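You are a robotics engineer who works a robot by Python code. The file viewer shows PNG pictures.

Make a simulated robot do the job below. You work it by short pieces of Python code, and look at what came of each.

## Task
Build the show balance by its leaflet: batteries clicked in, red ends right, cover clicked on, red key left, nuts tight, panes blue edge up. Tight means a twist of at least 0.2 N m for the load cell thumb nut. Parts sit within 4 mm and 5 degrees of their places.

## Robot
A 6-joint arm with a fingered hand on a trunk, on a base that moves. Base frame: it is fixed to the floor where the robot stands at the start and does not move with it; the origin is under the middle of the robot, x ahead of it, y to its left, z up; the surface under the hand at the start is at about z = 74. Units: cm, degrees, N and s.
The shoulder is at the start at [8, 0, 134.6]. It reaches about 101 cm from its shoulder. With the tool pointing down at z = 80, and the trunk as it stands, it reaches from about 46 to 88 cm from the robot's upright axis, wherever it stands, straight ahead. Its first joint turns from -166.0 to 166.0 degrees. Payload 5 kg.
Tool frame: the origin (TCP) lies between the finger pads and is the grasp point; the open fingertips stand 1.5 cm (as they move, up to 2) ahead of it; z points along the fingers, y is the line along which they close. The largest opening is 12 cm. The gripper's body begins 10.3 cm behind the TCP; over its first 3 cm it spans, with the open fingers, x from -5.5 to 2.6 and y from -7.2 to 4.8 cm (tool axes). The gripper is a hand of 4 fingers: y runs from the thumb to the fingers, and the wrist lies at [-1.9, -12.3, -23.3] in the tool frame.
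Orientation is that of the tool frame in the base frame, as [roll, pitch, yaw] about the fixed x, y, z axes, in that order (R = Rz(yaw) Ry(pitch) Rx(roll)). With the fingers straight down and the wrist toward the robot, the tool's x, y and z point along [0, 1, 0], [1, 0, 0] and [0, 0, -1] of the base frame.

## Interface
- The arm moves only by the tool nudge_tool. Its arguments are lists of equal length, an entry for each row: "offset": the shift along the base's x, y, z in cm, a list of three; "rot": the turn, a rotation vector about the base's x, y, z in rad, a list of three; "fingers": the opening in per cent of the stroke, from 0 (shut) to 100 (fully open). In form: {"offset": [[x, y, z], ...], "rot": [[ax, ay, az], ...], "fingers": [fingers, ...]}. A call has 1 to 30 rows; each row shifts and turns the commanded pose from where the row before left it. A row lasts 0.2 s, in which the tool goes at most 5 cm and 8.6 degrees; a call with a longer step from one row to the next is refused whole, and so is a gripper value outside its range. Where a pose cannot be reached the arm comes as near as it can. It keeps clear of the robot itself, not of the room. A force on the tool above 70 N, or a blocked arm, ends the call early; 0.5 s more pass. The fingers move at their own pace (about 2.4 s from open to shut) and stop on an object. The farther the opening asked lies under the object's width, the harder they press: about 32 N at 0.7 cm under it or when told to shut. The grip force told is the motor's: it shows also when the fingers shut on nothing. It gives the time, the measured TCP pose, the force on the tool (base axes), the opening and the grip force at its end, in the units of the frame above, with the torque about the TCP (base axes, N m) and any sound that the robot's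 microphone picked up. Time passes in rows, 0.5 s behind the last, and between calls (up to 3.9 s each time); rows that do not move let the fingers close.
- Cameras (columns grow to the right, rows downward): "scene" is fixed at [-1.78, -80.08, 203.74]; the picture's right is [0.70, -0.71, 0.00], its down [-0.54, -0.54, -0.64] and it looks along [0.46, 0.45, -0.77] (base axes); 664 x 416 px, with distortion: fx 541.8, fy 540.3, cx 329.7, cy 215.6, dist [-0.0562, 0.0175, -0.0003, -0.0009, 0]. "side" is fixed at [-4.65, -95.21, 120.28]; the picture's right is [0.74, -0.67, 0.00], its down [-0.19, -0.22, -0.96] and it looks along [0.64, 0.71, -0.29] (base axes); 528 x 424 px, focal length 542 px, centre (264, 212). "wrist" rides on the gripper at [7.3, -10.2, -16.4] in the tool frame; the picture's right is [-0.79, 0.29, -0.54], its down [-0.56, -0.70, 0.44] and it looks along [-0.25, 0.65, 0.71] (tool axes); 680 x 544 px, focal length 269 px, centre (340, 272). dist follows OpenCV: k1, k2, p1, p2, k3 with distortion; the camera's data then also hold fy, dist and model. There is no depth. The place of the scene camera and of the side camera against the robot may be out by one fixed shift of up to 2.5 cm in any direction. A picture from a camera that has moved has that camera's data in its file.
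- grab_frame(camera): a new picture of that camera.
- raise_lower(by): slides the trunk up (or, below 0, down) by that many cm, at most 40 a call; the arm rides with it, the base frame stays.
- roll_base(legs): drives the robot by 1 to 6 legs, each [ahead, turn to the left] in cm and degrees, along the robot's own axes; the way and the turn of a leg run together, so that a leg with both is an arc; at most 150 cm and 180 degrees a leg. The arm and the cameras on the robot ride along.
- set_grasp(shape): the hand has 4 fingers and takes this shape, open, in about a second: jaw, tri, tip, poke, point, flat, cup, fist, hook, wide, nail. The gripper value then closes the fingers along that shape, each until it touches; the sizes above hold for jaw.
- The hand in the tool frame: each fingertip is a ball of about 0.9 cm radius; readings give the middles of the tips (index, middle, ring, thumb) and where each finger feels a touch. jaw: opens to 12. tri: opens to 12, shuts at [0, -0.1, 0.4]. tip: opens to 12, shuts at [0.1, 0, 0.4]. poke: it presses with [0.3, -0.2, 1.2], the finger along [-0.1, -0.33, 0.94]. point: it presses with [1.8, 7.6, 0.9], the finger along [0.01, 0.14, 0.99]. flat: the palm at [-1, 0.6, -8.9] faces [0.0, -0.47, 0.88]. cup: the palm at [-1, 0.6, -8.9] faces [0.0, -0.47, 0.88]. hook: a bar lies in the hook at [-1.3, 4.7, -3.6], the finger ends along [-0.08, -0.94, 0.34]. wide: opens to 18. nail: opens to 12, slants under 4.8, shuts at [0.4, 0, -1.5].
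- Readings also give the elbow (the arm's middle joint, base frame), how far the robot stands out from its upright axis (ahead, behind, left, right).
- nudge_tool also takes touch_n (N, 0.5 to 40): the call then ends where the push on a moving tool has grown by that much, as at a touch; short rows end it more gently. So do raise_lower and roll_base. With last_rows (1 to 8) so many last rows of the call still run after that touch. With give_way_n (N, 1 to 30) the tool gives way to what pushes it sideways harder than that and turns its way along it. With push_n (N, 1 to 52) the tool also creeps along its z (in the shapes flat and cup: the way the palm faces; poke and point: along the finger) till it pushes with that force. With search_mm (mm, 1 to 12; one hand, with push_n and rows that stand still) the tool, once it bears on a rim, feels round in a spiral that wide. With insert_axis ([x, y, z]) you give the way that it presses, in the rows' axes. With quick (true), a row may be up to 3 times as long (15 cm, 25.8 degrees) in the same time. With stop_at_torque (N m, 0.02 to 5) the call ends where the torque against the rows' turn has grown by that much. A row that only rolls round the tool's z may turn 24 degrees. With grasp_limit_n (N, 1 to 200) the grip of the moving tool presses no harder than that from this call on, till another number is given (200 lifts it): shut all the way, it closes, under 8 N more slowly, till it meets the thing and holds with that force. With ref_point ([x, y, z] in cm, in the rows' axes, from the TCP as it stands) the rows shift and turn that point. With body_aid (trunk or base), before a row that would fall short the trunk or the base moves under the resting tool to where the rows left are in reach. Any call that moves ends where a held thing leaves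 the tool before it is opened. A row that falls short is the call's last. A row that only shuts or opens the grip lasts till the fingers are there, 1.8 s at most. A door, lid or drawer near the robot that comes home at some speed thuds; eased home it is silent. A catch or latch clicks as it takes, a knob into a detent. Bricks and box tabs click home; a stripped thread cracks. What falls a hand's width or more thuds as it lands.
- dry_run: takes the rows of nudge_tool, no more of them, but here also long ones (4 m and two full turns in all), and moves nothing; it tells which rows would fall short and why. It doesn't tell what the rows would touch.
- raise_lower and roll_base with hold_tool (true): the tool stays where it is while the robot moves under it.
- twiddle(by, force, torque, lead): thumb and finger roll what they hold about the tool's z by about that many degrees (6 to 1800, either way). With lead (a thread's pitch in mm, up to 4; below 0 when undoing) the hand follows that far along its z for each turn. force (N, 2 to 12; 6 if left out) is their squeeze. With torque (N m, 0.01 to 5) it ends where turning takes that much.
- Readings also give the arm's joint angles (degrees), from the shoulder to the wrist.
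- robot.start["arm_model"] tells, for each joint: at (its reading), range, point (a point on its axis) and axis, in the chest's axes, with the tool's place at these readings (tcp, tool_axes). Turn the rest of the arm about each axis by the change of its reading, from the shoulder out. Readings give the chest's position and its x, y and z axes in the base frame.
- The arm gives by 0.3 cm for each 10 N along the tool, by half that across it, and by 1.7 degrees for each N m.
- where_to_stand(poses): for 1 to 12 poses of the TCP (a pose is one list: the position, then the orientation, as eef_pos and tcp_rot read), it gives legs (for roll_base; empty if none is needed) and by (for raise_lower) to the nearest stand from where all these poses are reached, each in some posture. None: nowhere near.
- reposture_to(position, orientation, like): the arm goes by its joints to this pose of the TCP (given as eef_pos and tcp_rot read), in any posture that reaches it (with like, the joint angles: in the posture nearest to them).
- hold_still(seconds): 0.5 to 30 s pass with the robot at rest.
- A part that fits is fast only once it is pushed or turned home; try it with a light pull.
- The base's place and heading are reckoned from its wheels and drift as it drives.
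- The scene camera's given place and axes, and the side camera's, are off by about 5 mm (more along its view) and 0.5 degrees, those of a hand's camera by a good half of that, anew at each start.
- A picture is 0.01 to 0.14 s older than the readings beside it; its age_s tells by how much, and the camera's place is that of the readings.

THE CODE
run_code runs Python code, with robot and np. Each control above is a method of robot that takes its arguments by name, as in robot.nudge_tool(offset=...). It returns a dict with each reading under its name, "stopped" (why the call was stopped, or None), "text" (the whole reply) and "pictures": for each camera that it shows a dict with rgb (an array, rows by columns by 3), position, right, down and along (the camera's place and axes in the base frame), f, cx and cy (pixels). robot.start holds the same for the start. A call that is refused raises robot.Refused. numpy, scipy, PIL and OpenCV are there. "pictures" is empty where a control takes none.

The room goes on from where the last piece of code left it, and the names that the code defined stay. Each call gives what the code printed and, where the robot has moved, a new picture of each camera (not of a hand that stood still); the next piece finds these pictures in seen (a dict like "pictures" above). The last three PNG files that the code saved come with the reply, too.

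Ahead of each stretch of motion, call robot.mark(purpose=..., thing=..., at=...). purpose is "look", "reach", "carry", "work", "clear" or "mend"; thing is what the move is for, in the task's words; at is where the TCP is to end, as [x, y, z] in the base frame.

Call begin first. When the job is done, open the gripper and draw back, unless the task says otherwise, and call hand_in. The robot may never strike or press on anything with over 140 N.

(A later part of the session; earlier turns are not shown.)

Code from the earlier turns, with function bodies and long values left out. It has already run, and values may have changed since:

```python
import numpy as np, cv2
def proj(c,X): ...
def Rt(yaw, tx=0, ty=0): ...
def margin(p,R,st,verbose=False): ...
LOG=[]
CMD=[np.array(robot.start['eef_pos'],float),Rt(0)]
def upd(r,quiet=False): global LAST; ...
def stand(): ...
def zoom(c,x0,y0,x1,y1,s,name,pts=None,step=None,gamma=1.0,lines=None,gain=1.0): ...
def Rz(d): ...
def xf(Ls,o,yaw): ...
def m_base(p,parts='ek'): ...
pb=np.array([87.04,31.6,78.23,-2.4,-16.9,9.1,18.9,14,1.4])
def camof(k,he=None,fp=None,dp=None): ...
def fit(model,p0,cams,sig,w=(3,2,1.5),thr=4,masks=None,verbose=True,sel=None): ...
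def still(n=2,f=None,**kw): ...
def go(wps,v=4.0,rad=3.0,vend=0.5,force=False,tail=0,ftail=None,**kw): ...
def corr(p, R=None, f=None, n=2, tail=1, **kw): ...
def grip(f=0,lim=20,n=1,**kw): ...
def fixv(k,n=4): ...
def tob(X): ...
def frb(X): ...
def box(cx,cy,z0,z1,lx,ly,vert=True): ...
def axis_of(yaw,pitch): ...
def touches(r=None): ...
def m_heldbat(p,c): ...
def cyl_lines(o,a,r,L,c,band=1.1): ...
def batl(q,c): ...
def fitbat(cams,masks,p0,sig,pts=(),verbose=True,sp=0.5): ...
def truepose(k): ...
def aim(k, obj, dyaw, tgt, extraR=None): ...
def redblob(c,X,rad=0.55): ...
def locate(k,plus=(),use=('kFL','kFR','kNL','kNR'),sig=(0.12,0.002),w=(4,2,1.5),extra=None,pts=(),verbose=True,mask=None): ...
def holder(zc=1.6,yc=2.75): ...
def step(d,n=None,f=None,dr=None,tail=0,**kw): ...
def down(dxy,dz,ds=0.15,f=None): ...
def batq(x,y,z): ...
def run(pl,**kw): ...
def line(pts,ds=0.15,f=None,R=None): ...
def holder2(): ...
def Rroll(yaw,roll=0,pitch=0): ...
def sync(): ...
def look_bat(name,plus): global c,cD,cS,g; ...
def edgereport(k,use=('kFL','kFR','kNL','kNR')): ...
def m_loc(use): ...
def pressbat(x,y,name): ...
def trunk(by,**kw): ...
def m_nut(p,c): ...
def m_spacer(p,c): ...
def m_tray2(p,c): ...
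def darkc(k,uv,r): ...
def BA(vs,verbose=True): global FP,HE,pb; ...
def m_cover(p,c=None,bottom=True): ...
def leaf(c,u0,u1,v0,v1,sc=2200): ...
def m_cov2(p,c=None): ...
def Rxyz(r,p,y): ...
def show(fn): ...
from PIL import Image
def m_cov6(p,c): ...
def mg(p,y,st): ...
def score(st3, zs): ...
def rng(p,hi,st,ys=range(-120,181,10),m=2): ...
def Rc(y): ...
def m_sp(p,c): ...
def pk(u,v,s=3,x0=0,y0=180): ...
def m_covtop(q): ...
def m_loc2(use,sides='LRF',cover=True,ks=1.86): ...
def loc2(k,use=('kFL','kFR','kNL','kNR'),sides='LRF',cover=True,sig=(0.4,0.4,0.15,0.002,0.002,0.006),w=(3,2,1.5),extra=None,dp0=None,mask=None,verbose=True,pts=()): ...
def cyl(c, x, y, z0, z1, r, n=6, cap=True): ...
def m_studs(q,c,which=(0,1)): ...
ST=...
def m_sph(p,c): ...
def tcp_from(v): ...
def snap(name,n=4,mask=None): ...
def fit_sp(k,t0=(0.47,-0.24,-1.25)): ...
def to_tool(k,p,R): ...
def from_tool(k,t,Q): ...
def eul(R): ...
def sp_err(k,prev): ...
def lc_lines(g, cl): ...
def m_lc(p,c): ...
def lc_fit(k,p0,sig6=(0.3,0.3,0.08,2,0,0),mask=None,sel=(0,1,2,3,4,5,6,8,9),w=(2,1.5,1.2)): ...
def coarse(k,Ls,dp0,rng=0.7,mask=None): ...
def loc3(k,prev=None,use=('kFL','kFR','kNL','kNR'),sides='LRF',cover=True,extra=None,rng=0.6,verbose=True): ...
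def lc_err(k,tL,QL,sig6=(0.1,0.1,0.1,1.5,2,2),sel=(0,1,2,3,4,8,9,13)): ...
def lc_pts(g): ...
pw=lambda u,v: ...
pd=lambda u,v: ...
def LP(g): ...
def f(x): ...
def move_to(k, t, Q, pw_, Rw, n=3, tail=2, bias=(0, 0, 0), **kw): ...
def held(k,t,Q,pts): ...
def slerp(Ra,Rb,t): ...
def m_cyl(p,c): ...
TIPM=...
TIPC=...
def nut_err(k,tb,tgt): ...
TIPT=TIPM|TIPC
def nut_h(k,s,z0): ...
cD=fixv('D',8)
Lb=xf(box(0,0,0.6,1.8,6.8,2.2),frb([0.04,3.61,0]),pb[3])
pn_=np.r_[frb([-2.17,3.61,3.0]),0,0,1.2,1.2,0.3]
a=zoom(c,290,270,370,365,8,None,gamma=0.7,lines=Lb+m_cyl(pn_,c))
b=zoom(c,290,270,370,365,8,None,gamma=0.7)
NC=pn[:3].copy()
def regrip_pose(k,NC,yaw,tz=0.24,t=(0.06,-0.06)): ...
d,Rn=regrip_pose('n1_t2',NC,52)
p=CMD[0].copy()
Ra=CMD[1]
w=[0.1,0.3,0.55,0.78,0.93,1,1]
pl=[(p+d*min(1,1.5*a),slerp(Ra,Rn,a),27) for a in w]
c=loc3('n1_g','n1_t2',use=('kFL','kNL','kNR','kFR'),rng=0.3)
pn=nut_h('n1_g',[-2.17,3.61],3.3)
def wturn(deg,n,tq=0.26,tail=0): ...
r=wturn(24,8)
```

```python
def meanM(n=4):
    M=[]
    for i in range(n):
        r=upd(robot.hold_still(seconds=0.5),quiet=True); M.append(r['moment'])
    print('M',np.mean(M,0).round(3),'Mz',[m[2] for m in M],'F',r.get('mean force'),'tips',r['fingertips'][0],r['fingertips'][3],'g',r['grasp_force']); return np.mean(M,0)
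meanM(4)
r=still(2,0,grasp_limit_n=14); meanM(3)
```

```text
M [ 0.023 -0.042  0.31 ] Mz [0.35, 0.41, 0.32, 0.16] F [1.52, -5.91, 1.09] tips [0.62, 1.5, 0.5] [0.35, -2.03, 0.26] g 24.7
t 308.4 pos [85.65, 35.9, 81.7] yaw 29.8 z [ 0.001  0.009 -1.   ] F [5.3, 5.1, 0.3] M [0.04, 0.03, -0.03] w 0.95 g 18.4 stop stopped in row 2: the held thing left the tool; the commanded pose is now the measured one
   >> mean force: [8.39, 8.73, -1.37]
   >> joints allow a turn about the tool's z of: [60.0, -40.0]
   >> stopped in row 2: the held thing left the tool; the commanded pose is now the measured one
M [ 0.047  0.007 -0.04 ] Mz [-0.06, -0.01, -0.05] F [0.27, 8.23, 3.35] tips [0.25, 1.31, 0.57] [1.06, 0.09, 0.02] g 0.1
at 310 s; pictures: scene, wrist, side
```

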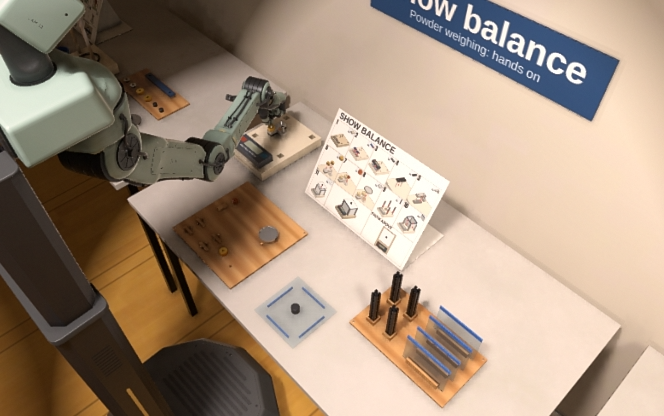

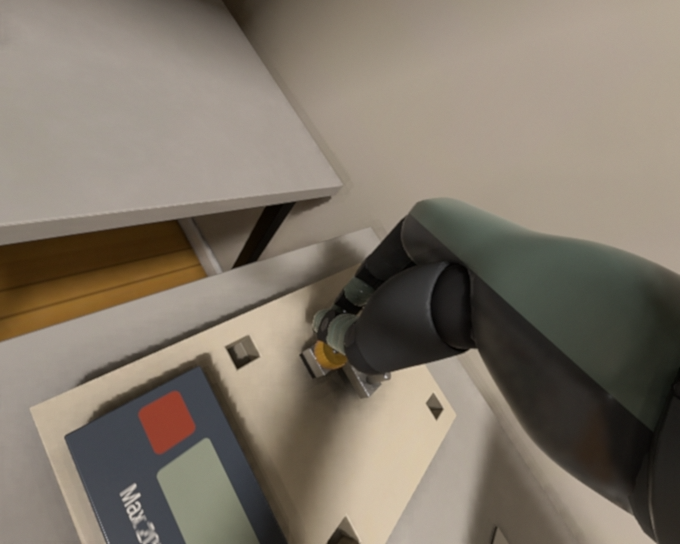

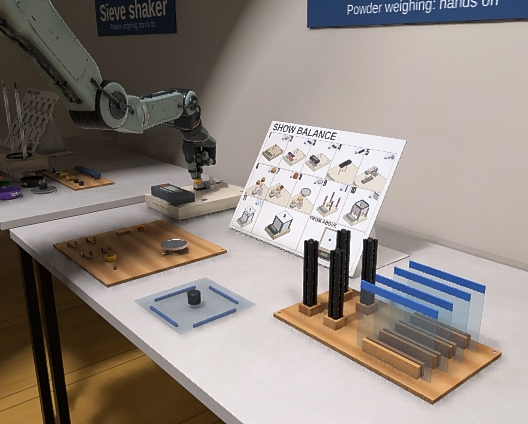

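```python
for L in LOG[-12:]:
    print(L['time_s'],L['eef_pos'],L['force'],L['moment'],L['fingertips'][0],L['fingertips'][3],L.get('touch'),[l for l in L['text'].split('\n') if 'heard' in l or 'sound' in l])
snap('n1_slip'); c=camof('n1_slip'); zoom(c,280,290,400,400,9,'/tmp/a.png',gamma=0.7)
cD=fixv('D',8); zoom(cD,183,163,217,191,28,'/tmp/b.png',gamma=0.7)
```

```text
299.3 [85.15, 34.8, 81.61] [-1.1, -0.1, -0.2] [0.01, -0.05, -0.02] [0.16, 2.21, 0.52] [0.06, -2.23, 0.29] None []
301.2 [85.26, 35.2, 81.76] [0.1, 0.3, -0.5] [0.0, -0.01, -0.03] [0.1, 2.51, 0.49] [0.0, -2.62, 0.27] None []
303.1 [85.4, 35.17, 81.48] [1.0, 0.6, -0.4] [0.04, -0.05, -0.09] [0.23, 1.63, 0.55] [0.02, -2.01, 0.36] [[0.2, 1.1, 0.55], None, None, [0.01, -1.28, 0.35]] []
305.6 [85.46, 35.07, 81.49] [-0.6, -2.4, 0.1] [0.06, -0.05, 0.04] [0.69, 1.49, 0.53] [-0.31, -2.0, 0.34] [[0.52, 1.09, 0.61], None, None, [-0.02, -1.31, 0.38]] []
306.1 [85.37, 35.4, 81.5] [1.2, -3.9, 0.8] [-0.01, 0.01, 0.35] [0.2, 1.51, 0.47] [-0.47, -2.02, 0.32] [[0.0, 1.05, 0.48], None, None, [-0.36, -1.34, 0.29]] []
306.6 [85.5, 35.41, 81.51] [2.2, -3.4, 0.3] [-0.01, -0.02, 0.41] [0.21, 1.49, 0.44] [-0.31, -2.16, 0.34] [[0.04, 0.97, 0.49], None, None, [-0.02, -1.48, 0.24]] []
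307.1 [85.52, 34.9, 81.47] [0.2, -4.3, 0.8] [0.04, -0.1, 0.32] [0.62, 1.5, 0.5] [-0.02, -2.01, 0.33] [[0.36, 1.1, 0.64], None, None, [0.23, -1.42, 0.31]] []
307.7 [85.3, 35.25, 81.42] [-3.2, 9.1, -0.1] [0.07, -0.06, 0.16] [0.62, 1.5, 0.5] [0.35, -2.03, 0.26] [[0.13, 1.38, 1.12], None, None, [0.14, -1.28, 0.3]] []
308.4 [85.65, 35.9, 81.7] [5.3, 5.1, 0.3] [0.04, 0.03, -0.03] [0.43, 0.99, 0.43] [1.33, 0.29, -0.31] None []
308.9 [85.57, 36.16, 81.93] [1.9, 9.8, 2.9] [0.05, -0.02, -0.06] [0.19, 1.42, 0.53] [1.02, 0.07, -0.1] [None, None, None, [0.38, -0.18, 0.63]] []
309.5 [85.55, 36.22, 81.89] [0.4, 8.8, 3.3] [0.06, 0.02, -0.01] [0.23, 1.29, 0.49] [1.05, 0.15, 0.06] [None, None, None, [0.44, 0.22, 0.47]] []
310.0 [85.55, 36.23, 81.97] [0.5, 9.7, 3.5] [0.03, 0.02, -0.05] [0.25, 1.31, 0.57] [1.06, 0.09, 0.02] [None, None, None, [0.44, -0.09, 0.56]] []
at 310 s; pictures: a.png, b.png
```

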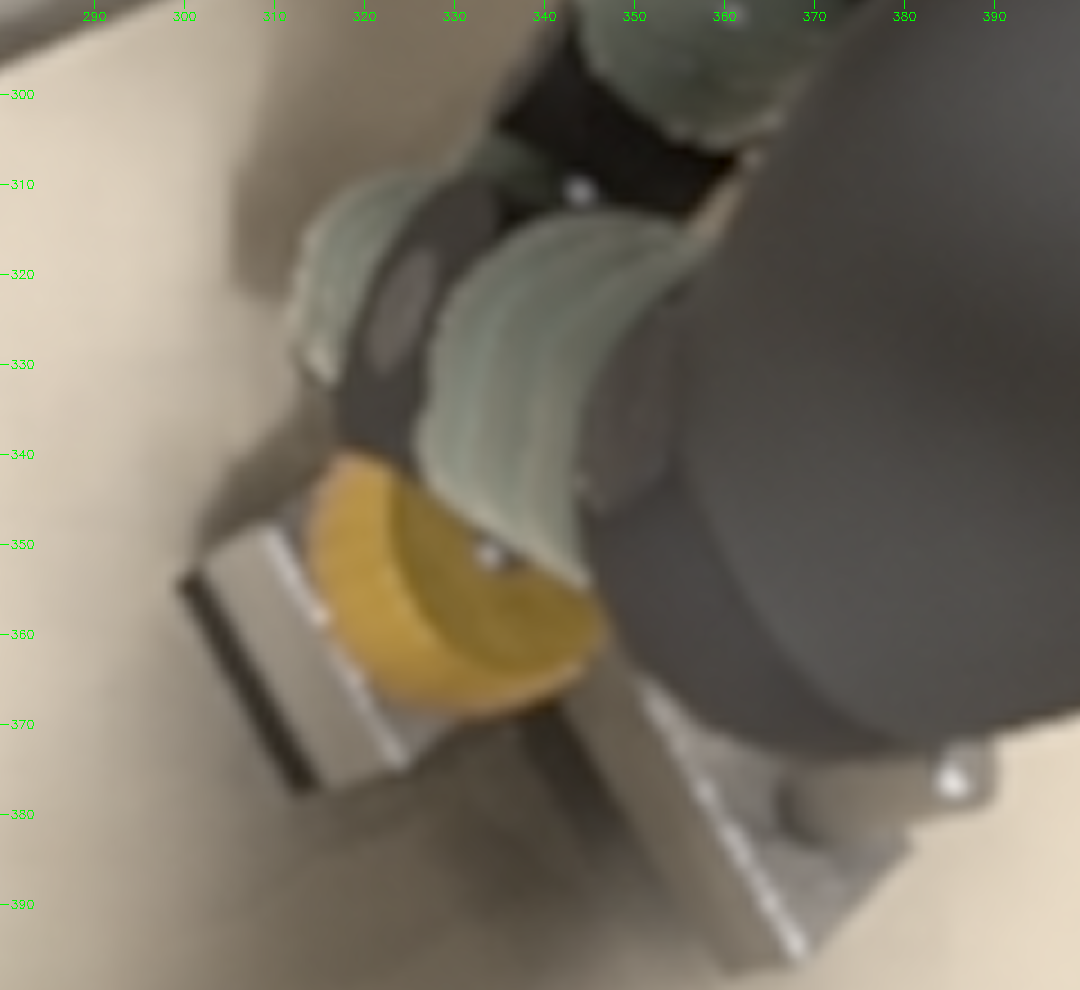

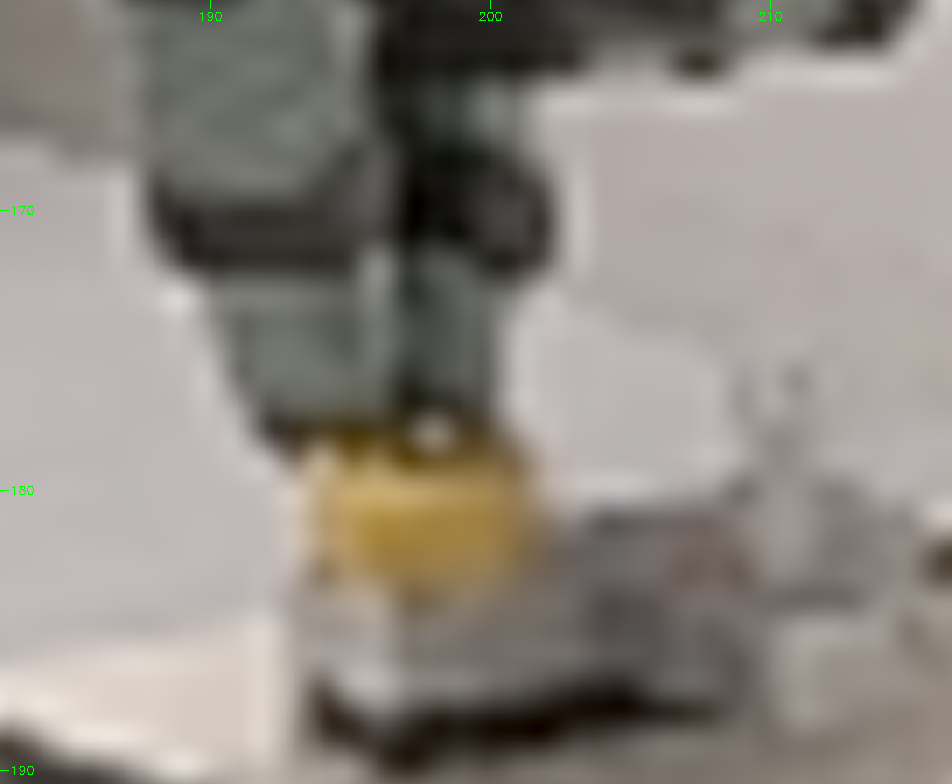

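```python
robot.mark(purpose='mend',thing='thumb nut',at=[84,34,87])
sync(); p=CMD[0].copy(); R=CMD[1]; R1=Rt(40)
pl=[(p+[0,0.5,0.4],R,0),(p+[0,0.7,1.1],R,0),(p+[-0.1,0.7,2.2],R,0),(p+[-0.4,0.4,3.6],slerp(R,R1,0.3),14),(p+[-1.1,-0.3,4.7],slerp(R,R1,0.7),24),(p+[-1.9,-1.2,5.2],R1,30),(p+[-2.2,-1.5,5.3],R1,30)]
r=run(pl,grasp_limit_n=8); print(r['fingertips'])
snap('n1_done',mask=TIPM); c=loc3('n1_done','n1_g',rng=0.4)
cD=fixv('D',8); cS=fixv('S',8)
pb2=fit(lambda p,c:m_base(p,'e'),pb,[cS,cD],[0.3,0.3,0,1,0,0,0,0,0],w=(2,1.5))
pb3=fit(lambda p,c:m_base(p,'e'),pb,[camof('S'),camof('D')],[0.3,0.3,0,1,0,0,0,0,0],w=(2,1.5))
u=proj(c,np.array([frb([-0.5,2.5,2.5])]))[0]; zoom(c,u[0]-55,u[1]-45,u[0]+55,u[1]+45,11,'/tmp/a.png',gamma=0.7)
zoom(cD,186,168,222,194,30,'/tmp/b.png',gamma=0.8)
```

```text
t 311.9 pos [83.38, 34.31, 87.01] yaw 40.4 z [ 0.002 -0.003 -1.   ] F [-0.5, -0.6, 1.0] M [0.02, 0.0, -0.01] w 3.32 g 0.0 stop None
   >> joints allow a turn about the tool's z of: [90.0, -50.0]
   cmd [83.35 34.73 87.27] err [ 0.03 -0.42 -0.26]
[[0.14, 2.62, 0.57], [-1.13, -0.39, -5.5], [-3.27, -0.69, -6.51], [-0.03, -2.76, 0.24]]
loc n1_done [ 0.087 -0.043  0.033] [-0.06 -0.29 -0.29] sd [0.01  0.016 0.016] n 181 med 0.16
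fit [ 87.493  31.535  77.995  -3.101 -16.965   9.072  19.078  13.999   1.5  ] sd [0.035 0.048 0.    0.243 0.    0.    0.    0.    0.   ] n [62, 61] med [0.33, 0.21]
fit [ 87.404  31.43   77.995  -3.003 -16.965   9.072  19.078  13.999   1.5  ] sd [0.022 0.036 0.    0.187 0.    0.    0.    0.    0.   ] n [71, 89] med [0.12, 0.14]
at 312 s; pictures: scene, wrist, side, a.png, b.png
```

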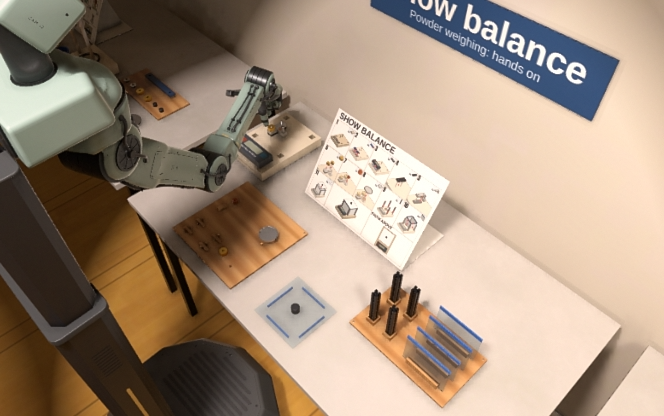

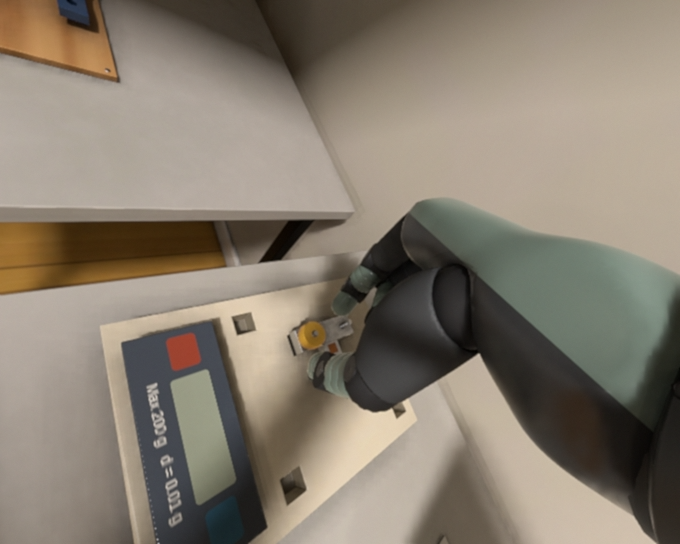

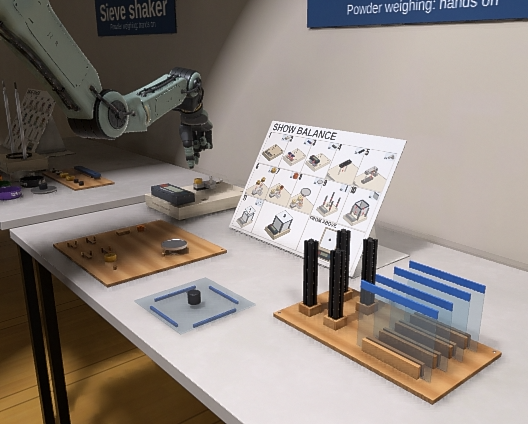

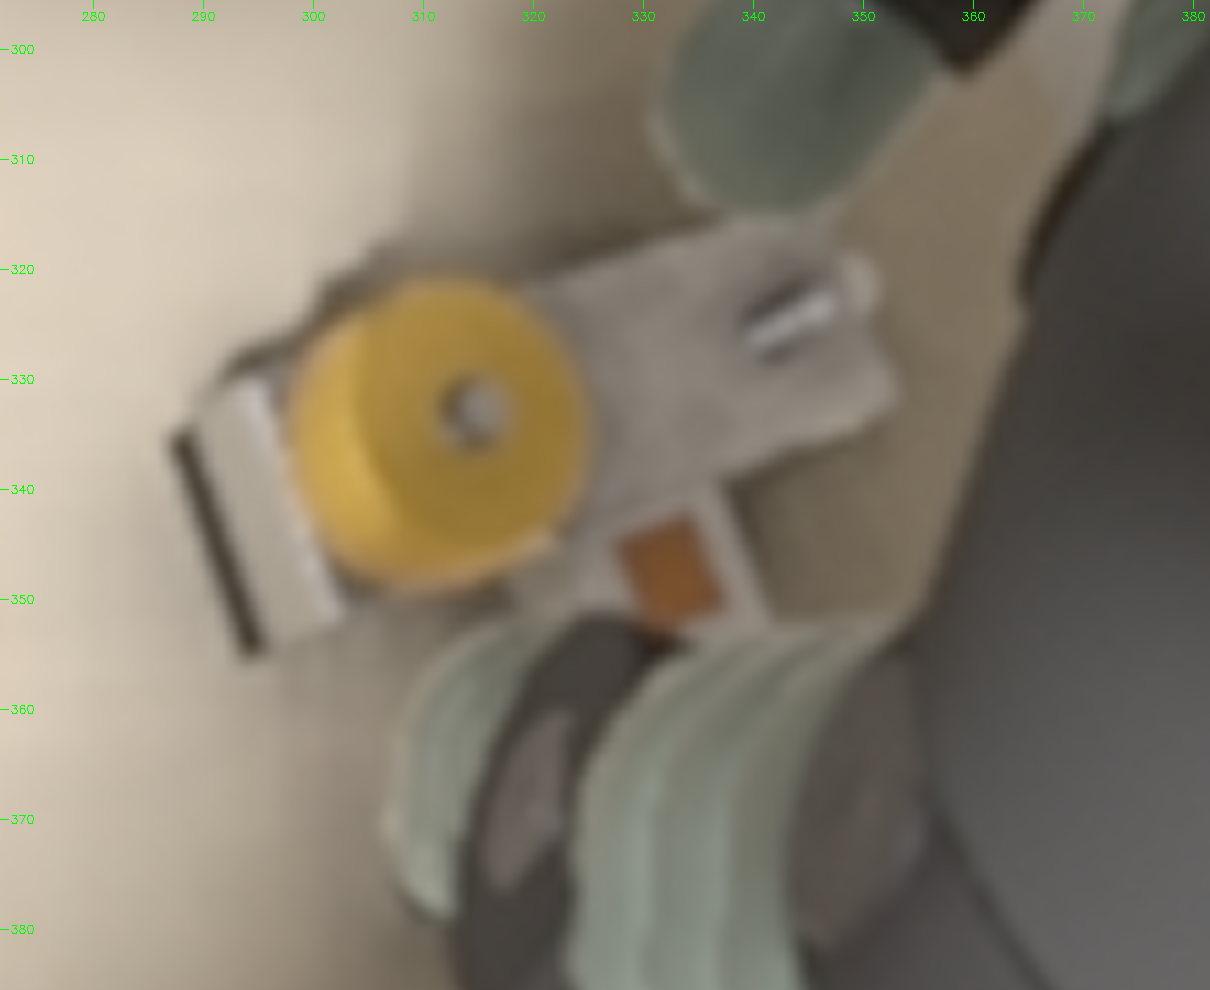

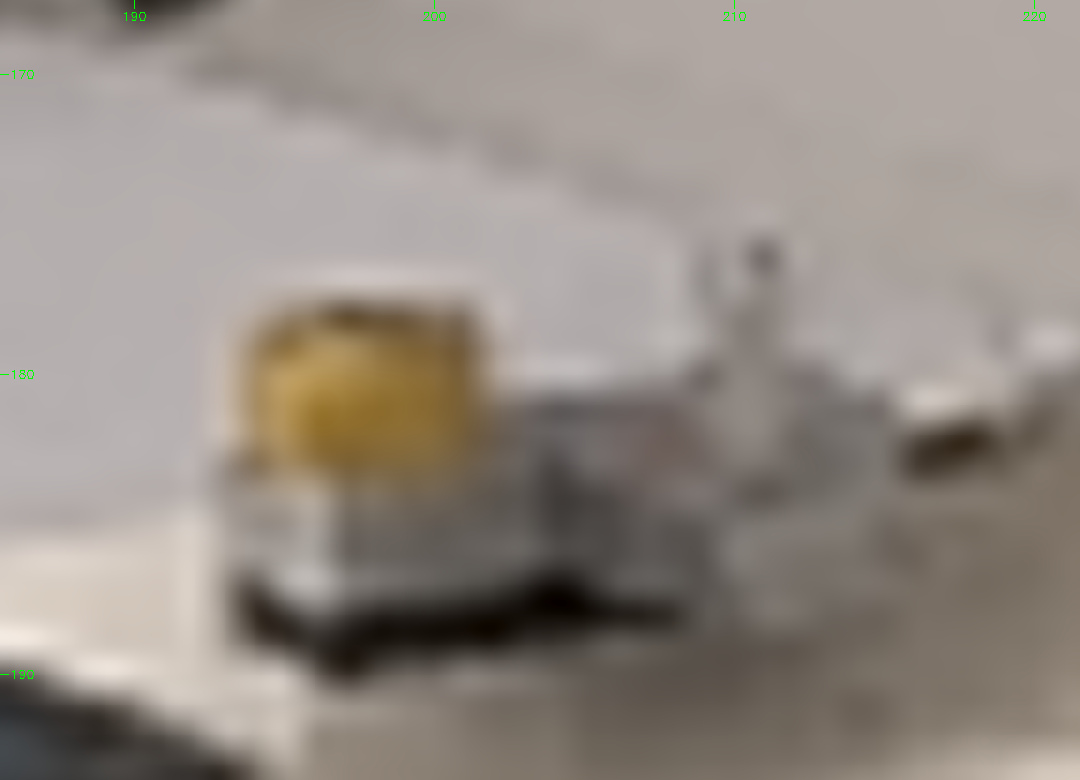

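```python
P3={'n2':((42.7,8.25,76.3),5),'sF':((89.7,34.9,81),3),'sN':((85.3,35.2,81),3),'bush':((57.7,21.5,76.3),6),'pan':((55.8,3.2,77),6),'pin':((87.3,31.4,81),4),'post':((57.2,-37.1,85),8),'post4':((65.2,-43.5,85),8),'kFL':((94.6,38,86),6),'pane1':((54.6,-56.4,84),10),'pane4':((66.6,-56.7,84),10),'lid':((44.4,-20.7,77),6),'lidpl':((87.3,31.4,92),4)}
for x,z in [(4,137),(5,137),(6,137),(22,137),(24,137),(22,133),(20,133),(20,130),(18,137),(18,142),(22,142),(22,146),(24,142)]:
    print((x,z),' | '.join(n+' '+rng(p,h,(x,0,0,z),ys=range(-100,141,10)) for n,(p,h) in P3.items() if (x<10)==(n=='n2')))
```

```text
(4, 137) n2 70..90
(5, 137) n2 80..90
(6, 137) n2 80..90
(22, 137) sF -40..90 | sN -60..100 | bush -30..-10,80..110 | pan -- | pin -60..100 | post -100..0 | post4 -100..20 | kFL -30..70 | pane1 -100..20 | pane4 -100..10 | lid -40..10 | lidpl -50..120
(24, 137) sF -50..100 | sN -60..110 | bush -30..-10,90..110 | pan -- | pin -70..110 | post -100..0 | post4 -100..20 | kFL -30..80 | pane1 -100..10 | pane4 -100..20 | lid -50..0 | lidpl -40..120
(22, 133) sF -50..90 | sN -70..110 | bush -20..0,80..100 | pan -- | pin -70..110 | post -90..-20 | post4 -100..10 | kFL -30..80 | pane1 -100..10 | pane4 -100..20 | lid -30..0 | lidpl -40..110
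(20, 133) sF -50..90 | sN -60..100 | bush -30..0,70..100 | pan -- | pin -60..100 | post -90..-10 | post4 -100..10 | kFL -30..70 | pane1 -100..10 | pane4 -100..20 | lid -30..0 | lidpl -50..120
(20, 130) sF -50..90 | sN -70..110 | bush -20..0,60..90 | pan -- | pin -70..110 | post -80..-30 | post4 -100..0 | kFL -30..70 | pane1 -100..0 | pane4 -100..20 | lid -10..-10 | lidpl -40..110
(18, 137) sF -30..70 | sN -40..90 | bush -40..0,60..110 | pan 70..70 | pin -50..80 | post -100..10 | post4 -100..30 | kFL -10..50 | pane1 -100..30 | pane4 -100..10 | lid -20..20 | lidpl -70..100
(18, 142) sF -10..50 | sN -30..70 | bush -50..0,60..120 | pan 70..80 | pin -40..70 | post -100..20 | post4 -100..50 | kFL -- | pane1 -100..20 | pane4 -100..-10 | lid -20..30 | lidpl -60..100
(22, 142) sF -30..70 | sN -50..90 | bush -40..-10,80..120 | pan -- | pin -50..90 | post -100..10 | post4 -100..30 | kFL -10..60 | pane1 -100..20 | pane4 -100..0 | lid -40..20 | lidpl -70..110
(22, 146) sF -20..60 | sN -30..80 | bush -50..-10,80..130 | pan 90..90 | pin -40..80 | post -100..20 | post4 -100..50 | kFL 0..40 | pane1 -100..10 | pane4 -100..-10 | lid -40..30 | lidpl -70..110
(24, 142) sF -40..80 | sN -50..100 | bush -40..-10,90..120 | pan -- | pin -60..100 | post -100..10 | post4 -100..30 | kFL -20..70 | pane1 -100..20 | pane4 -100..10 | lid -50..10 | lidpl -60..120
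at 312 s; pictures: none, as the robot has not moved
```

```python
robot.mark(purpose='reach',thing='thumb nut',at=[42.7,8.25,76.4])
r=upd(robot.roll_base(legs=[[-7,0]])); print(stand()); sync()
Rn=Rt(82); nt=np.array([42.68,8.25,0])-Rn@[0.08,0,0]
r=go([(np.array([58,20,85.5]),Rt(70),30),(np.array([nt[0]+1.0,nt[1]+0.6,81.5]),Rt(82),30),(np.array([nt[0],nt[1],78.9]),Rn,30)],v=4.5,rad=4,tail=2)
snap('n2_hover',mask=TIPM); c=camof('n2_hover')
X=np.array([42.68,8.25,76.15]); dp=coarse('n2_hover',m_cyl(np.r_[X,0,0,1.2,1.2,0.3],c),np.zeros(6),0.6); print(dp)
pn=fit(m_cyl,np.r_[X-dp[:3],0,0,1.2,1.2,0.3],[c],[0.3,0.3,0.07,0,0,0.03,0.05,0.05],masks=[TIPM],w=(2,1.5,1.2))
pT,RT_=truepose('n2_hover'); print(pT,to_tool('n2_hover',pn[:3],np.eye(3))[0])
zoom(c,270,290,370,380,10,'/tmp/a.png',gamma=0.6,lines=m_cyl(pn,c))
```

```text
t 313.3 pos [76.35, 34.38, 87.07] yaw 40.4 z [ 0.002 -0.003 -1.   ] F [-0.1, 0.4, 0.2] M [0.01, -0.04, 0.0] w 3.48 g 0.1 stop None
(4.88, -0.14, 0.2, 137.1)
rows 16 min margin 6.4 at 13; every row is in reach
t 316.6 pos [42.94, 8.19, 79.02] yaw 81.8 z [ 0.001 -0.002 -1.   ] F [0.0, -0.5, -0.3] M [-0.03, 0.03, -0.02] w 3.48 g 0.0 stop None
   >> mean force: [0.26, -0.05, -0.24]
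   >> joints allow a turn about the tool's z of: [20.0, -20.0]
   cmd [42.76  8.24 78.9 ] err [ 0.18 -0.05  0.12]
[ 0.1  -0.04  0.    0.    0.    0.  ]
fit [42.599  8.272 76.148  0.     0.     1.173  1.28   0.279] sd [0.032 0.032 0.069 0.    0.    0.01  0.035 0.015] n [48] med [0.15]
[42.92563807  8.23101139 78.84535186] [0.32698124 0.00366357 2.69741903]
at 317 s; pictures: scene, wrist, side, a.png
```

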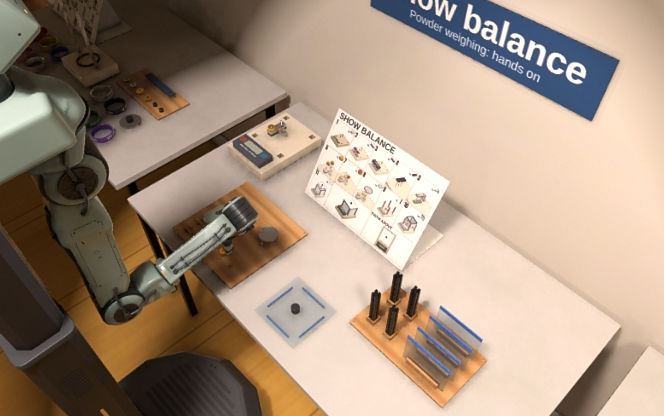

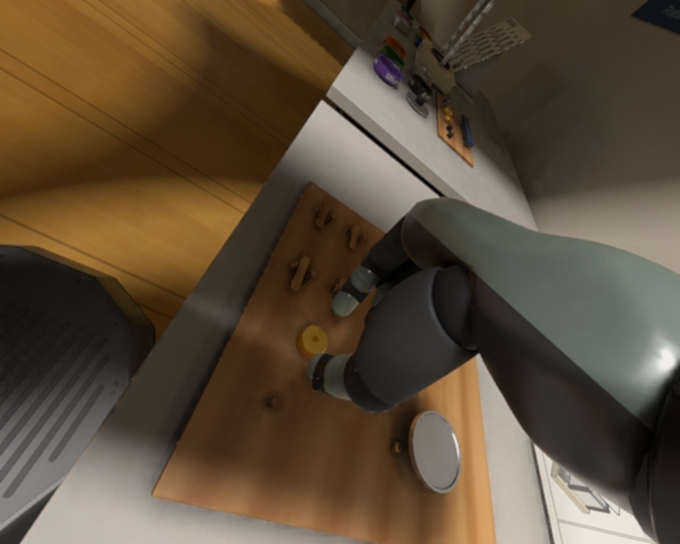

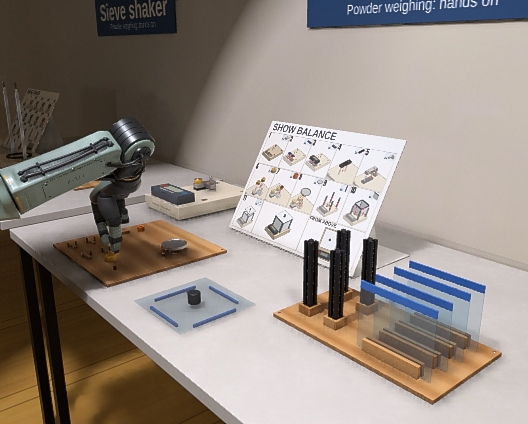

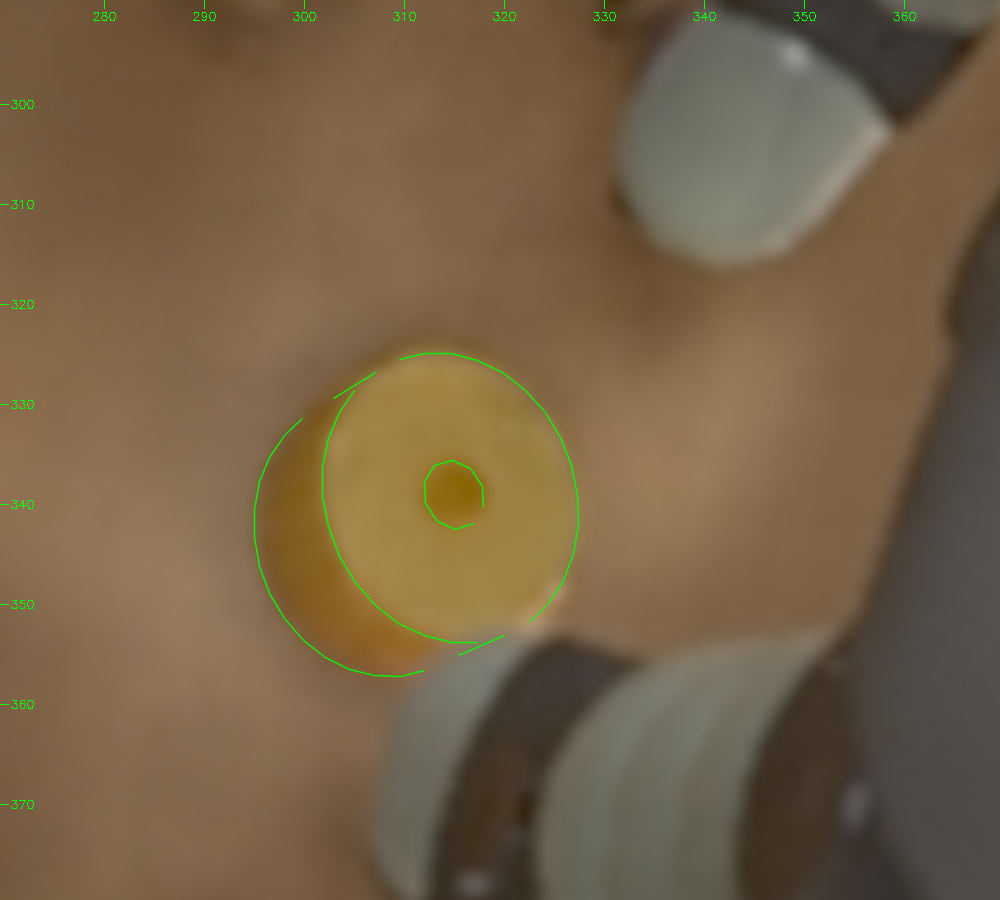

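```python
d=pn[:3]-RT_@[0.06,-0.03,0]-pT; d[2]=0; print(d)
p=CMD[0].copy()
r=run([(p+d*min(k/2,1)+[0,0,-h],CMD[1],30) for k,h in enumerate([0.5,1.1,1.6,2.0,2.15,2.3,2.45,2.6,2.75],1)],touch_n=2)
snap('n2_down',mask=TIPM); c=camof('n2_down'); pn=fit(m_cyl,pn,[c],[0.3,0.3,0.07,0,0,0.02,0.05,0.05],masks=[TIPM],w=(2,1.5,1.2)); t_=to_tool('n2_down',pn[:3],np.eye(3))[0]; print(t_,r['fingertips'])
if abs(t_[0]-0.06)<0.17 and abs(t_[1])<0.35 and r['stopped']:
    r=grip(0,9,2)
    robot.mark(purpose='carry',thing='thumb nut',at=[89.7,34.9,83])
    p=CMD[0].copy()
    r=run([(p+[0,0,h],CMD[1],0) for h in(0.3,0.9,1.8,2.8,3.5)]); print(r['fingertips'])
    snap('n2_lift',mask=TIPC); c=camof('n2_lift'); zoom(c,300,300,360,360,14,'/tmp/a.png',gamma=0.6)
```

```text
[-0.26329766  0.06195443  0.        ]
t 319.1 pos [42.67, 8.26, 76.24] yaw 81.8 z [ 0.001 -0.002 -1.   ] F [0.0, -0.4, 1.8] M [-0.01, 0.0, 0.02] w 3.62 g 0.0 stop stopped in row 9: the force on the tool changed by as much as was asked; the commanded pose now lies on the row's line, as far along as the tool got
   >> touch: [[0.37, 2.92, 1.57], -, -, -]
   >> joints allow a turn about the tool's z of: [10.0, -30.0]
   >> stopped in row 9: the force on the tool changed by as much as was asked; the commanded pose now lies on the row's line, as far along as the tool got
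fit [42.741  8.229 76.152  0.     0.     1.173  1.276  0.299] sd [0.036 0.035 0.067 0.    0.    0.008 0.028 0.012] n [46] med [0.17]
[ 0.03927651 -0.03593107  0.13352616] [[0.06, 2.71, 0.51], [-1.13, -0.39, -5.5], [-3.27, -0.69, -6.51], [-0.06, -2.8, 0.29]]
t 320.8 pos [42.68, 8.27, 76.21] yaw 81.8 z [ 0.001 -0.002 -1.   ] F [-0.9, -0.2, 0.2] M [0.02, 0.02, -0.03] w 2.26 g 8.5 stop None
   >> mean force: [0.14, 0.27, 0.76]
   >> touch: [[0.36, 1.14, 0.47], -, -, [-0.08, -1.36, 0.29]]
   >> joints allow a turn about the tool's z of: [10.0, -30.0]
[[0.25, 1.68, 0.47], [-1.06, -0.49, -6.49], [-3.28, -0.79, -7.32], [-0.03, -2.08, 0.32]]
t 322.3 pos [42.68, 8.38, 79.71] yaw 81.8 z [ 0.003 -0.002 -1.   ] F [-0.5, 1.3, 0.1] M [0.02, -0.01, -0.01] w 2.17 g 8.6 stop None
   >> touch: [[0.3, 1.09, 0.48], -, -, [-0.01, -1.34, 0.26]]
   >> joints allow a turn about the tool's z of: [20.0, -20.0]
   cmd [42.5   8.3  79.74] err [ 0.18  0.08 -0.03]
[[0.25, 1.68, 0.47], [-1.1, -0.25, -6.94], [-3.34, -0.49, -7.86], [0.1, -2.1, 0.27]]
at 322 s; pictures: scene, wrist, side, a.png
```

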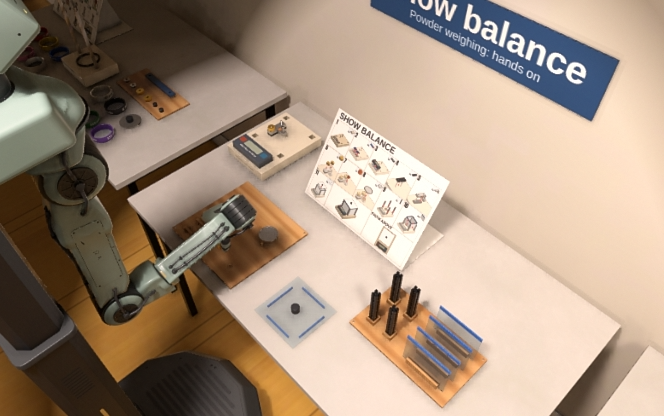

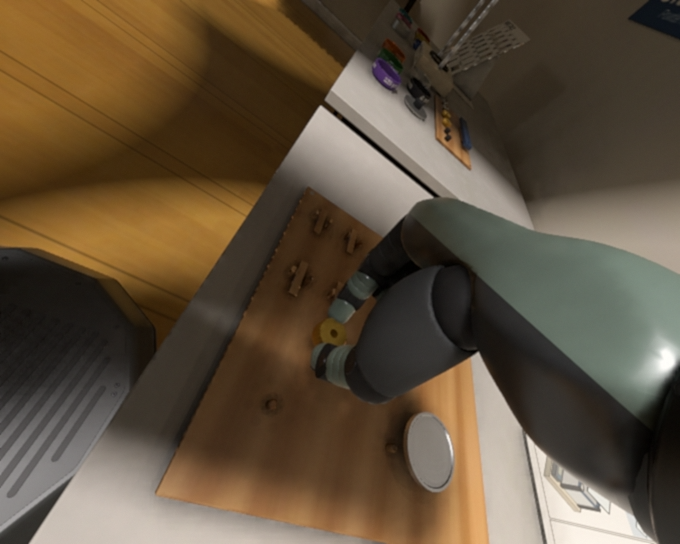

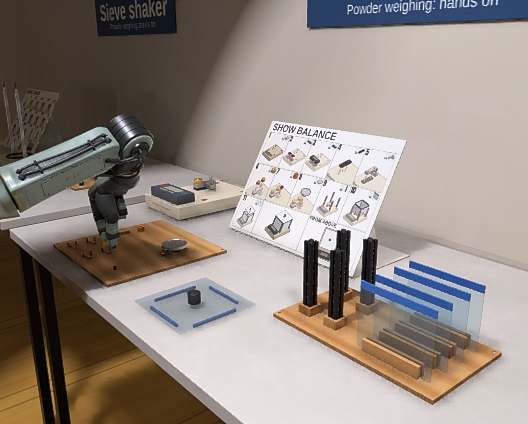

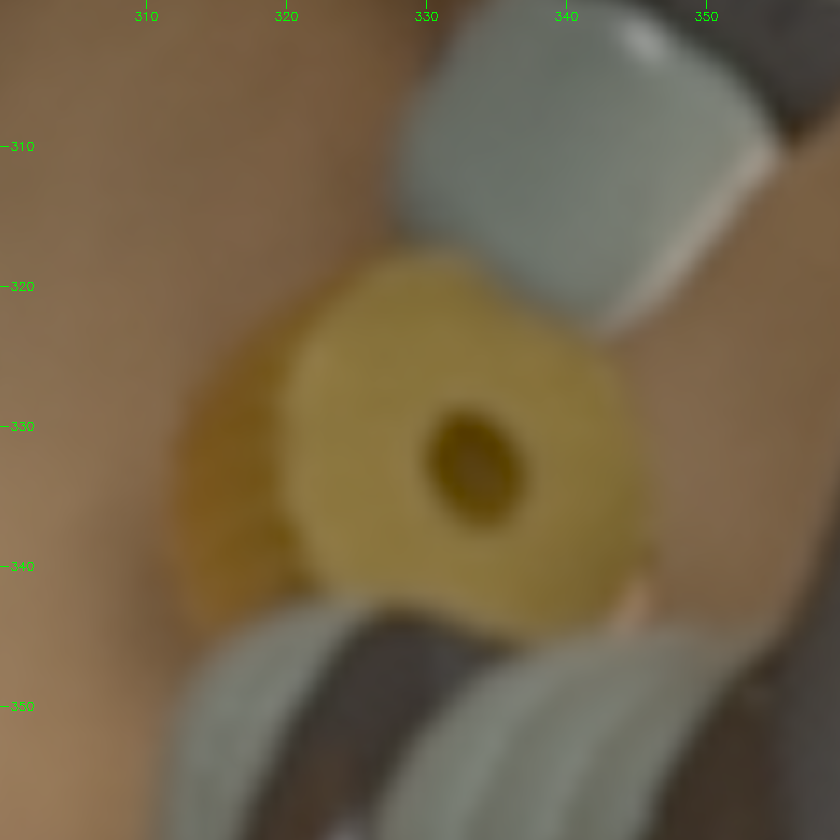

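```python
sF=frb([2.24,3.61,0]); print(sF,[[round(margin(np.array([sF[0]-0.25,sF[1],h]),Rt(y),(22.9,0,0,137)),1) for h in(80.8,85)] for y in(90,85,80,40)])
Rn=Rt(84)
r=go([(np.array([44,10,83.5]),Rt(80),0),(np.array([58,24,86]),Rt(82),0),(np.array([sF[0]-0.2-18,sF[1],85.3]),Rn,0)],v=4,rad=4)
r=upd(robot.roll_base(legs=[[18,0]])); print(stand()); sync()
snap('n2_over',mask=TIPC); c=loc3('n2_over',[0.2,0,0,0,0,0],use=('kFR','kNL','kNR'),rng=0.6)
p_,_=from_tool('n2_over',np.array([0.1,-0.1,0.18]),np.eye(3))
pn=fit(m_cyl,np.r_[p_,0,0,1.19,1.29,0.3],[c],[0.2,0.05,0.06,3,3,0.02,0.02,0.02],masks=[TIPC],w=(2,1.5,1.2)); print(to_tool('n2_over',pn[:3],np.eye(3))[0],tob(pn[:3]+Rxyz(pn[3],pn[4],0)@[0,0,-1.29]))
a=zoom(c,300,300,360,360,11,None,gamma=0.6,lines=m_cyl(pn,c)+m_studs(ST,c)); b=zoom(c,300,300,360,360,11,None,gamma=0.6); Image.fromarray(np.hstack([a,b])).save('/tmp/a.png')
cD=fixv('D',8); u=proj(cD,np.array([pn[:3]]))[0]; a=zoom(cD,u[0]-15,u[1]-12,u[0]+15,u[1]+18,22,None,gamma=0.7,lines=m_cyl(pn,cD)); b=zoom(cD,u[0]-15,u[1]-12,u[0]+15,u[1]+18,22,None,gamma=0.7); Image.fromarray(np.hstack([a,b])).save('/tmp/b.png')
```

```text
[89.90922892 34.90934402 77.99491031] [[np.float64(4.9), np.float64(10.3)], [np.float64(7.7), np.float64(13.2)], [np.float64(10.4), np.float64(16.0)], [np.float64(26.3), np.float64(32.3)]]
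rows 14 min margin 6.6 at 0; every row is in reach
t 325.5 pos [71.82, 34.96, 85.55] yaw 84.0 z [-0.002 -0.002 -1.   ] F [-0.1, 0.4, -1.2] M [0.01, -0.03, -0.04] w 2.18 g 8.8 stop None
   >> touch: [[0.28, 1.04, 0.42], -, -, [0.0, -1.34, 0.23]]
   >> joints allow a turn about the tool's z of: [150.0, -20.0]
   cmd [71.71 34.91 85.3 ] err [0.11 0.05 0.25]
t 327.2 pos [89.76, 35.25, 85.71] yaw 84.2 z [ 0.002 -0.    -1.   ] F [-0.3, -0.5, -0.1] M [-0.01, -0.05, 0.01] w 2.07 g 9.4 stop None
   >> touch: [[0.21, 1.18, 0.49], -, -, [0.01, -1.16, 0.39]]
(22.82, 0.03, 0.3, 136.9)
loc n2_over [ 0.508 -0.25  -0.063] [ 0.12 -0.07 -0.31] sd [0.012 0.016 0.014] n 191 med 0.10
fit [90.119 34.913 85.422 -0.961  2.847  1.154  1.267  0.308] sd [0.032 0.034 0.06  1.816 0.921 0.016 0.033 0.01 ] n [32] med [0.14]
[ 0.05054595 -0.01278352  0.16434861] [2.38674981 3.59913578 6.13862613]
at 327 s; pictures: scene, wrist, side, a.png, b.png
```

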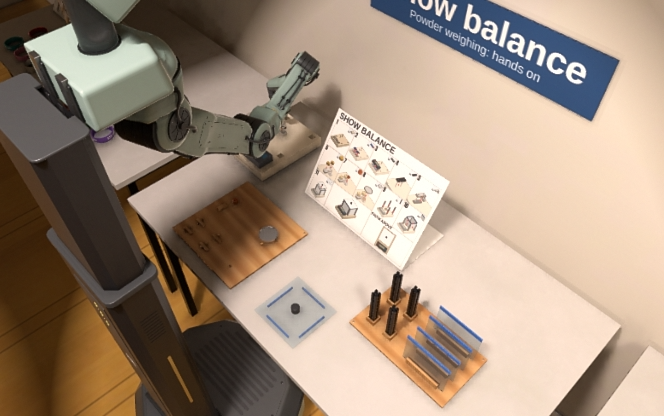

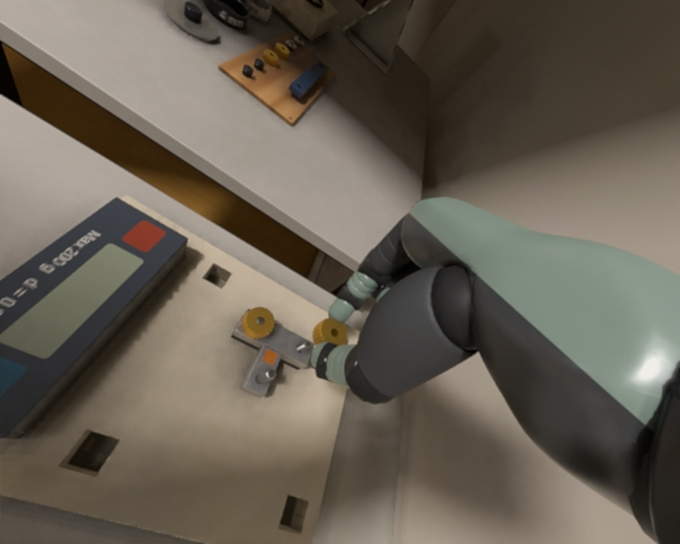

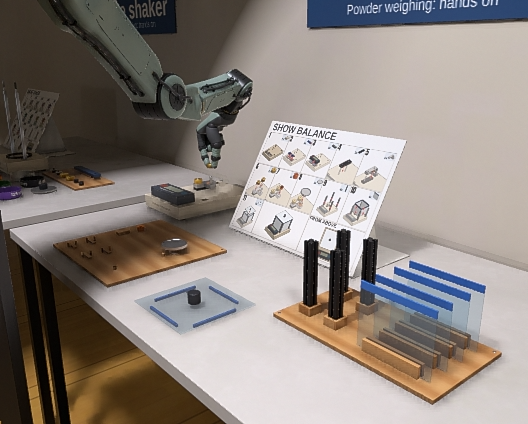

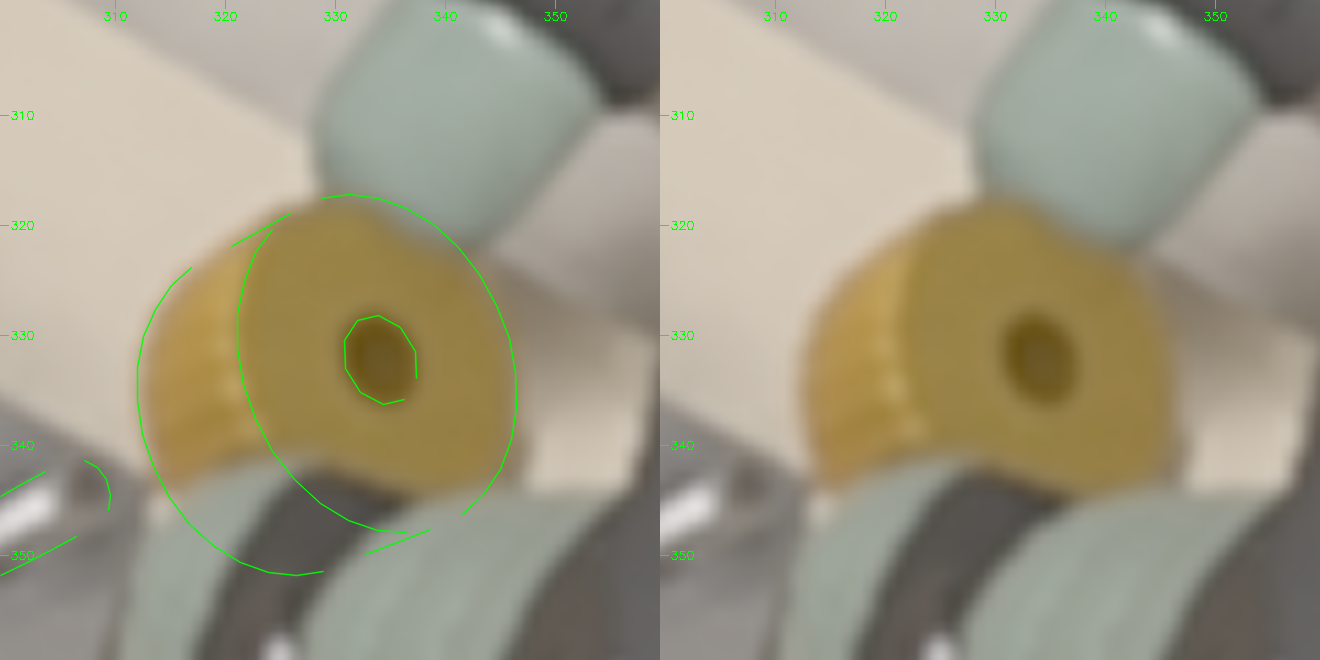

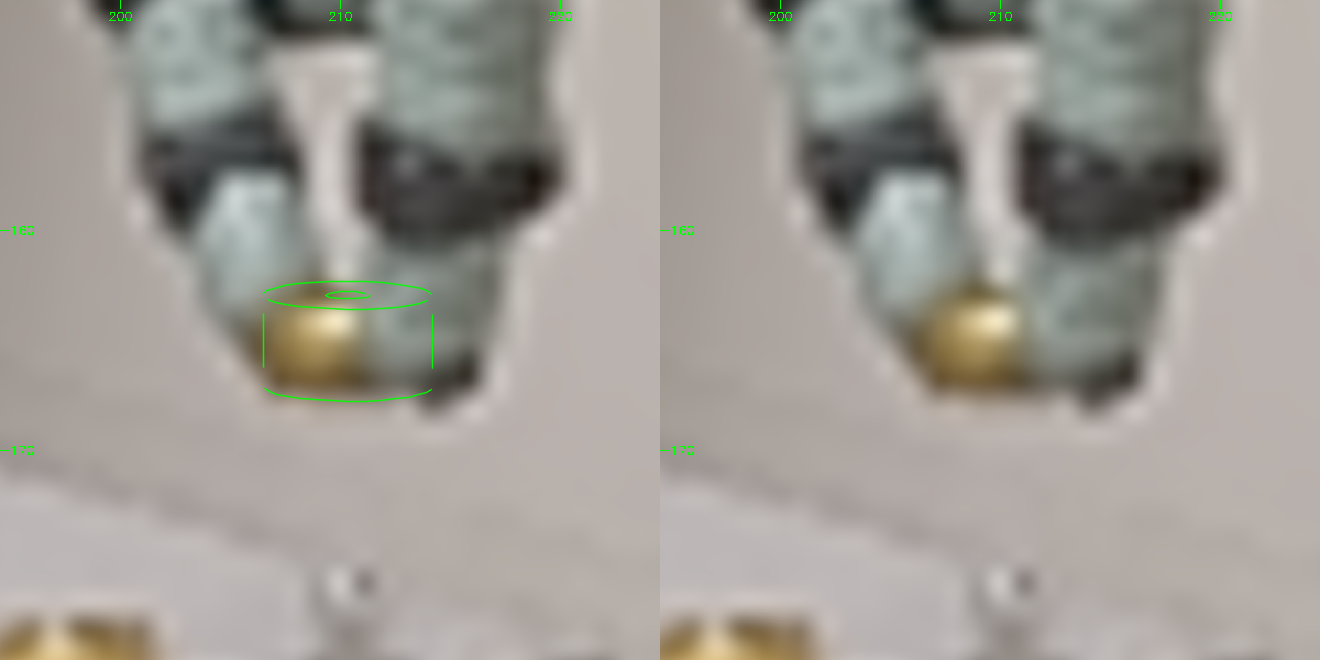

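```python
tNb=to_tool('n2_over',pn[:3]+Rxyz(pn[3]*0.7,pn[4]*0.7,0)@[0,0,-1.29],np.eye(3))[0]+[0.015,-0.02,-0.03]; print(tNb)
b,e=nut_err('n2_over',tNb,[2.23,3.61])
r=run(step(e*0.3+[0,0,3.85-b[2]],n=5,tail=2))
snap('n2_near',mask=TIPC); c=loc3('n2_near','n2_over',use=('kNL','kNR','kFR'),rng=0.3); b,e=nut_err('n2_near',tNb,[2.23,3.61])
zoom(c,250,290,370,400,9,'/tmp/a.png',gamma=0.7,lines=m_studs(ST,c))
```

```text
[ 0.11033676 -0.0539316   1.42339731]
hole [2.389 3.587 6.168] err [-0.159  0.023]
t 328.6 pos [89.65, 35.07, 83.18] yaw 84.2 z [-0. -0. -1.] F [0.0, 0.8, -0.6] M [0.02, 0.0, 0.02] w 2.07 g 8.4 stop None
   >> mean force: [-0.02, -0.24, -0.42]
   >> touch: [[0.18, 1.16, 0.47], -, -, [0.02, -1.12, 0.2]]
   >> joints allow a turn about the tool's z of: [140.0, -20.0]
   cmd [89.71 35.26 83.39] err [-0.06 -0.19 -0.21]
loc n2_near [ 0.34  -0.107 -0.277] [ 0.12 -0.09 -0.34] sd [0.008 0.01  0.012] n 171 med 0.11
hole [2.416 3.55  3.715] err [-0.186  0.06 ]
at 329 s; pictures: scene, wrist, side, a.png
```

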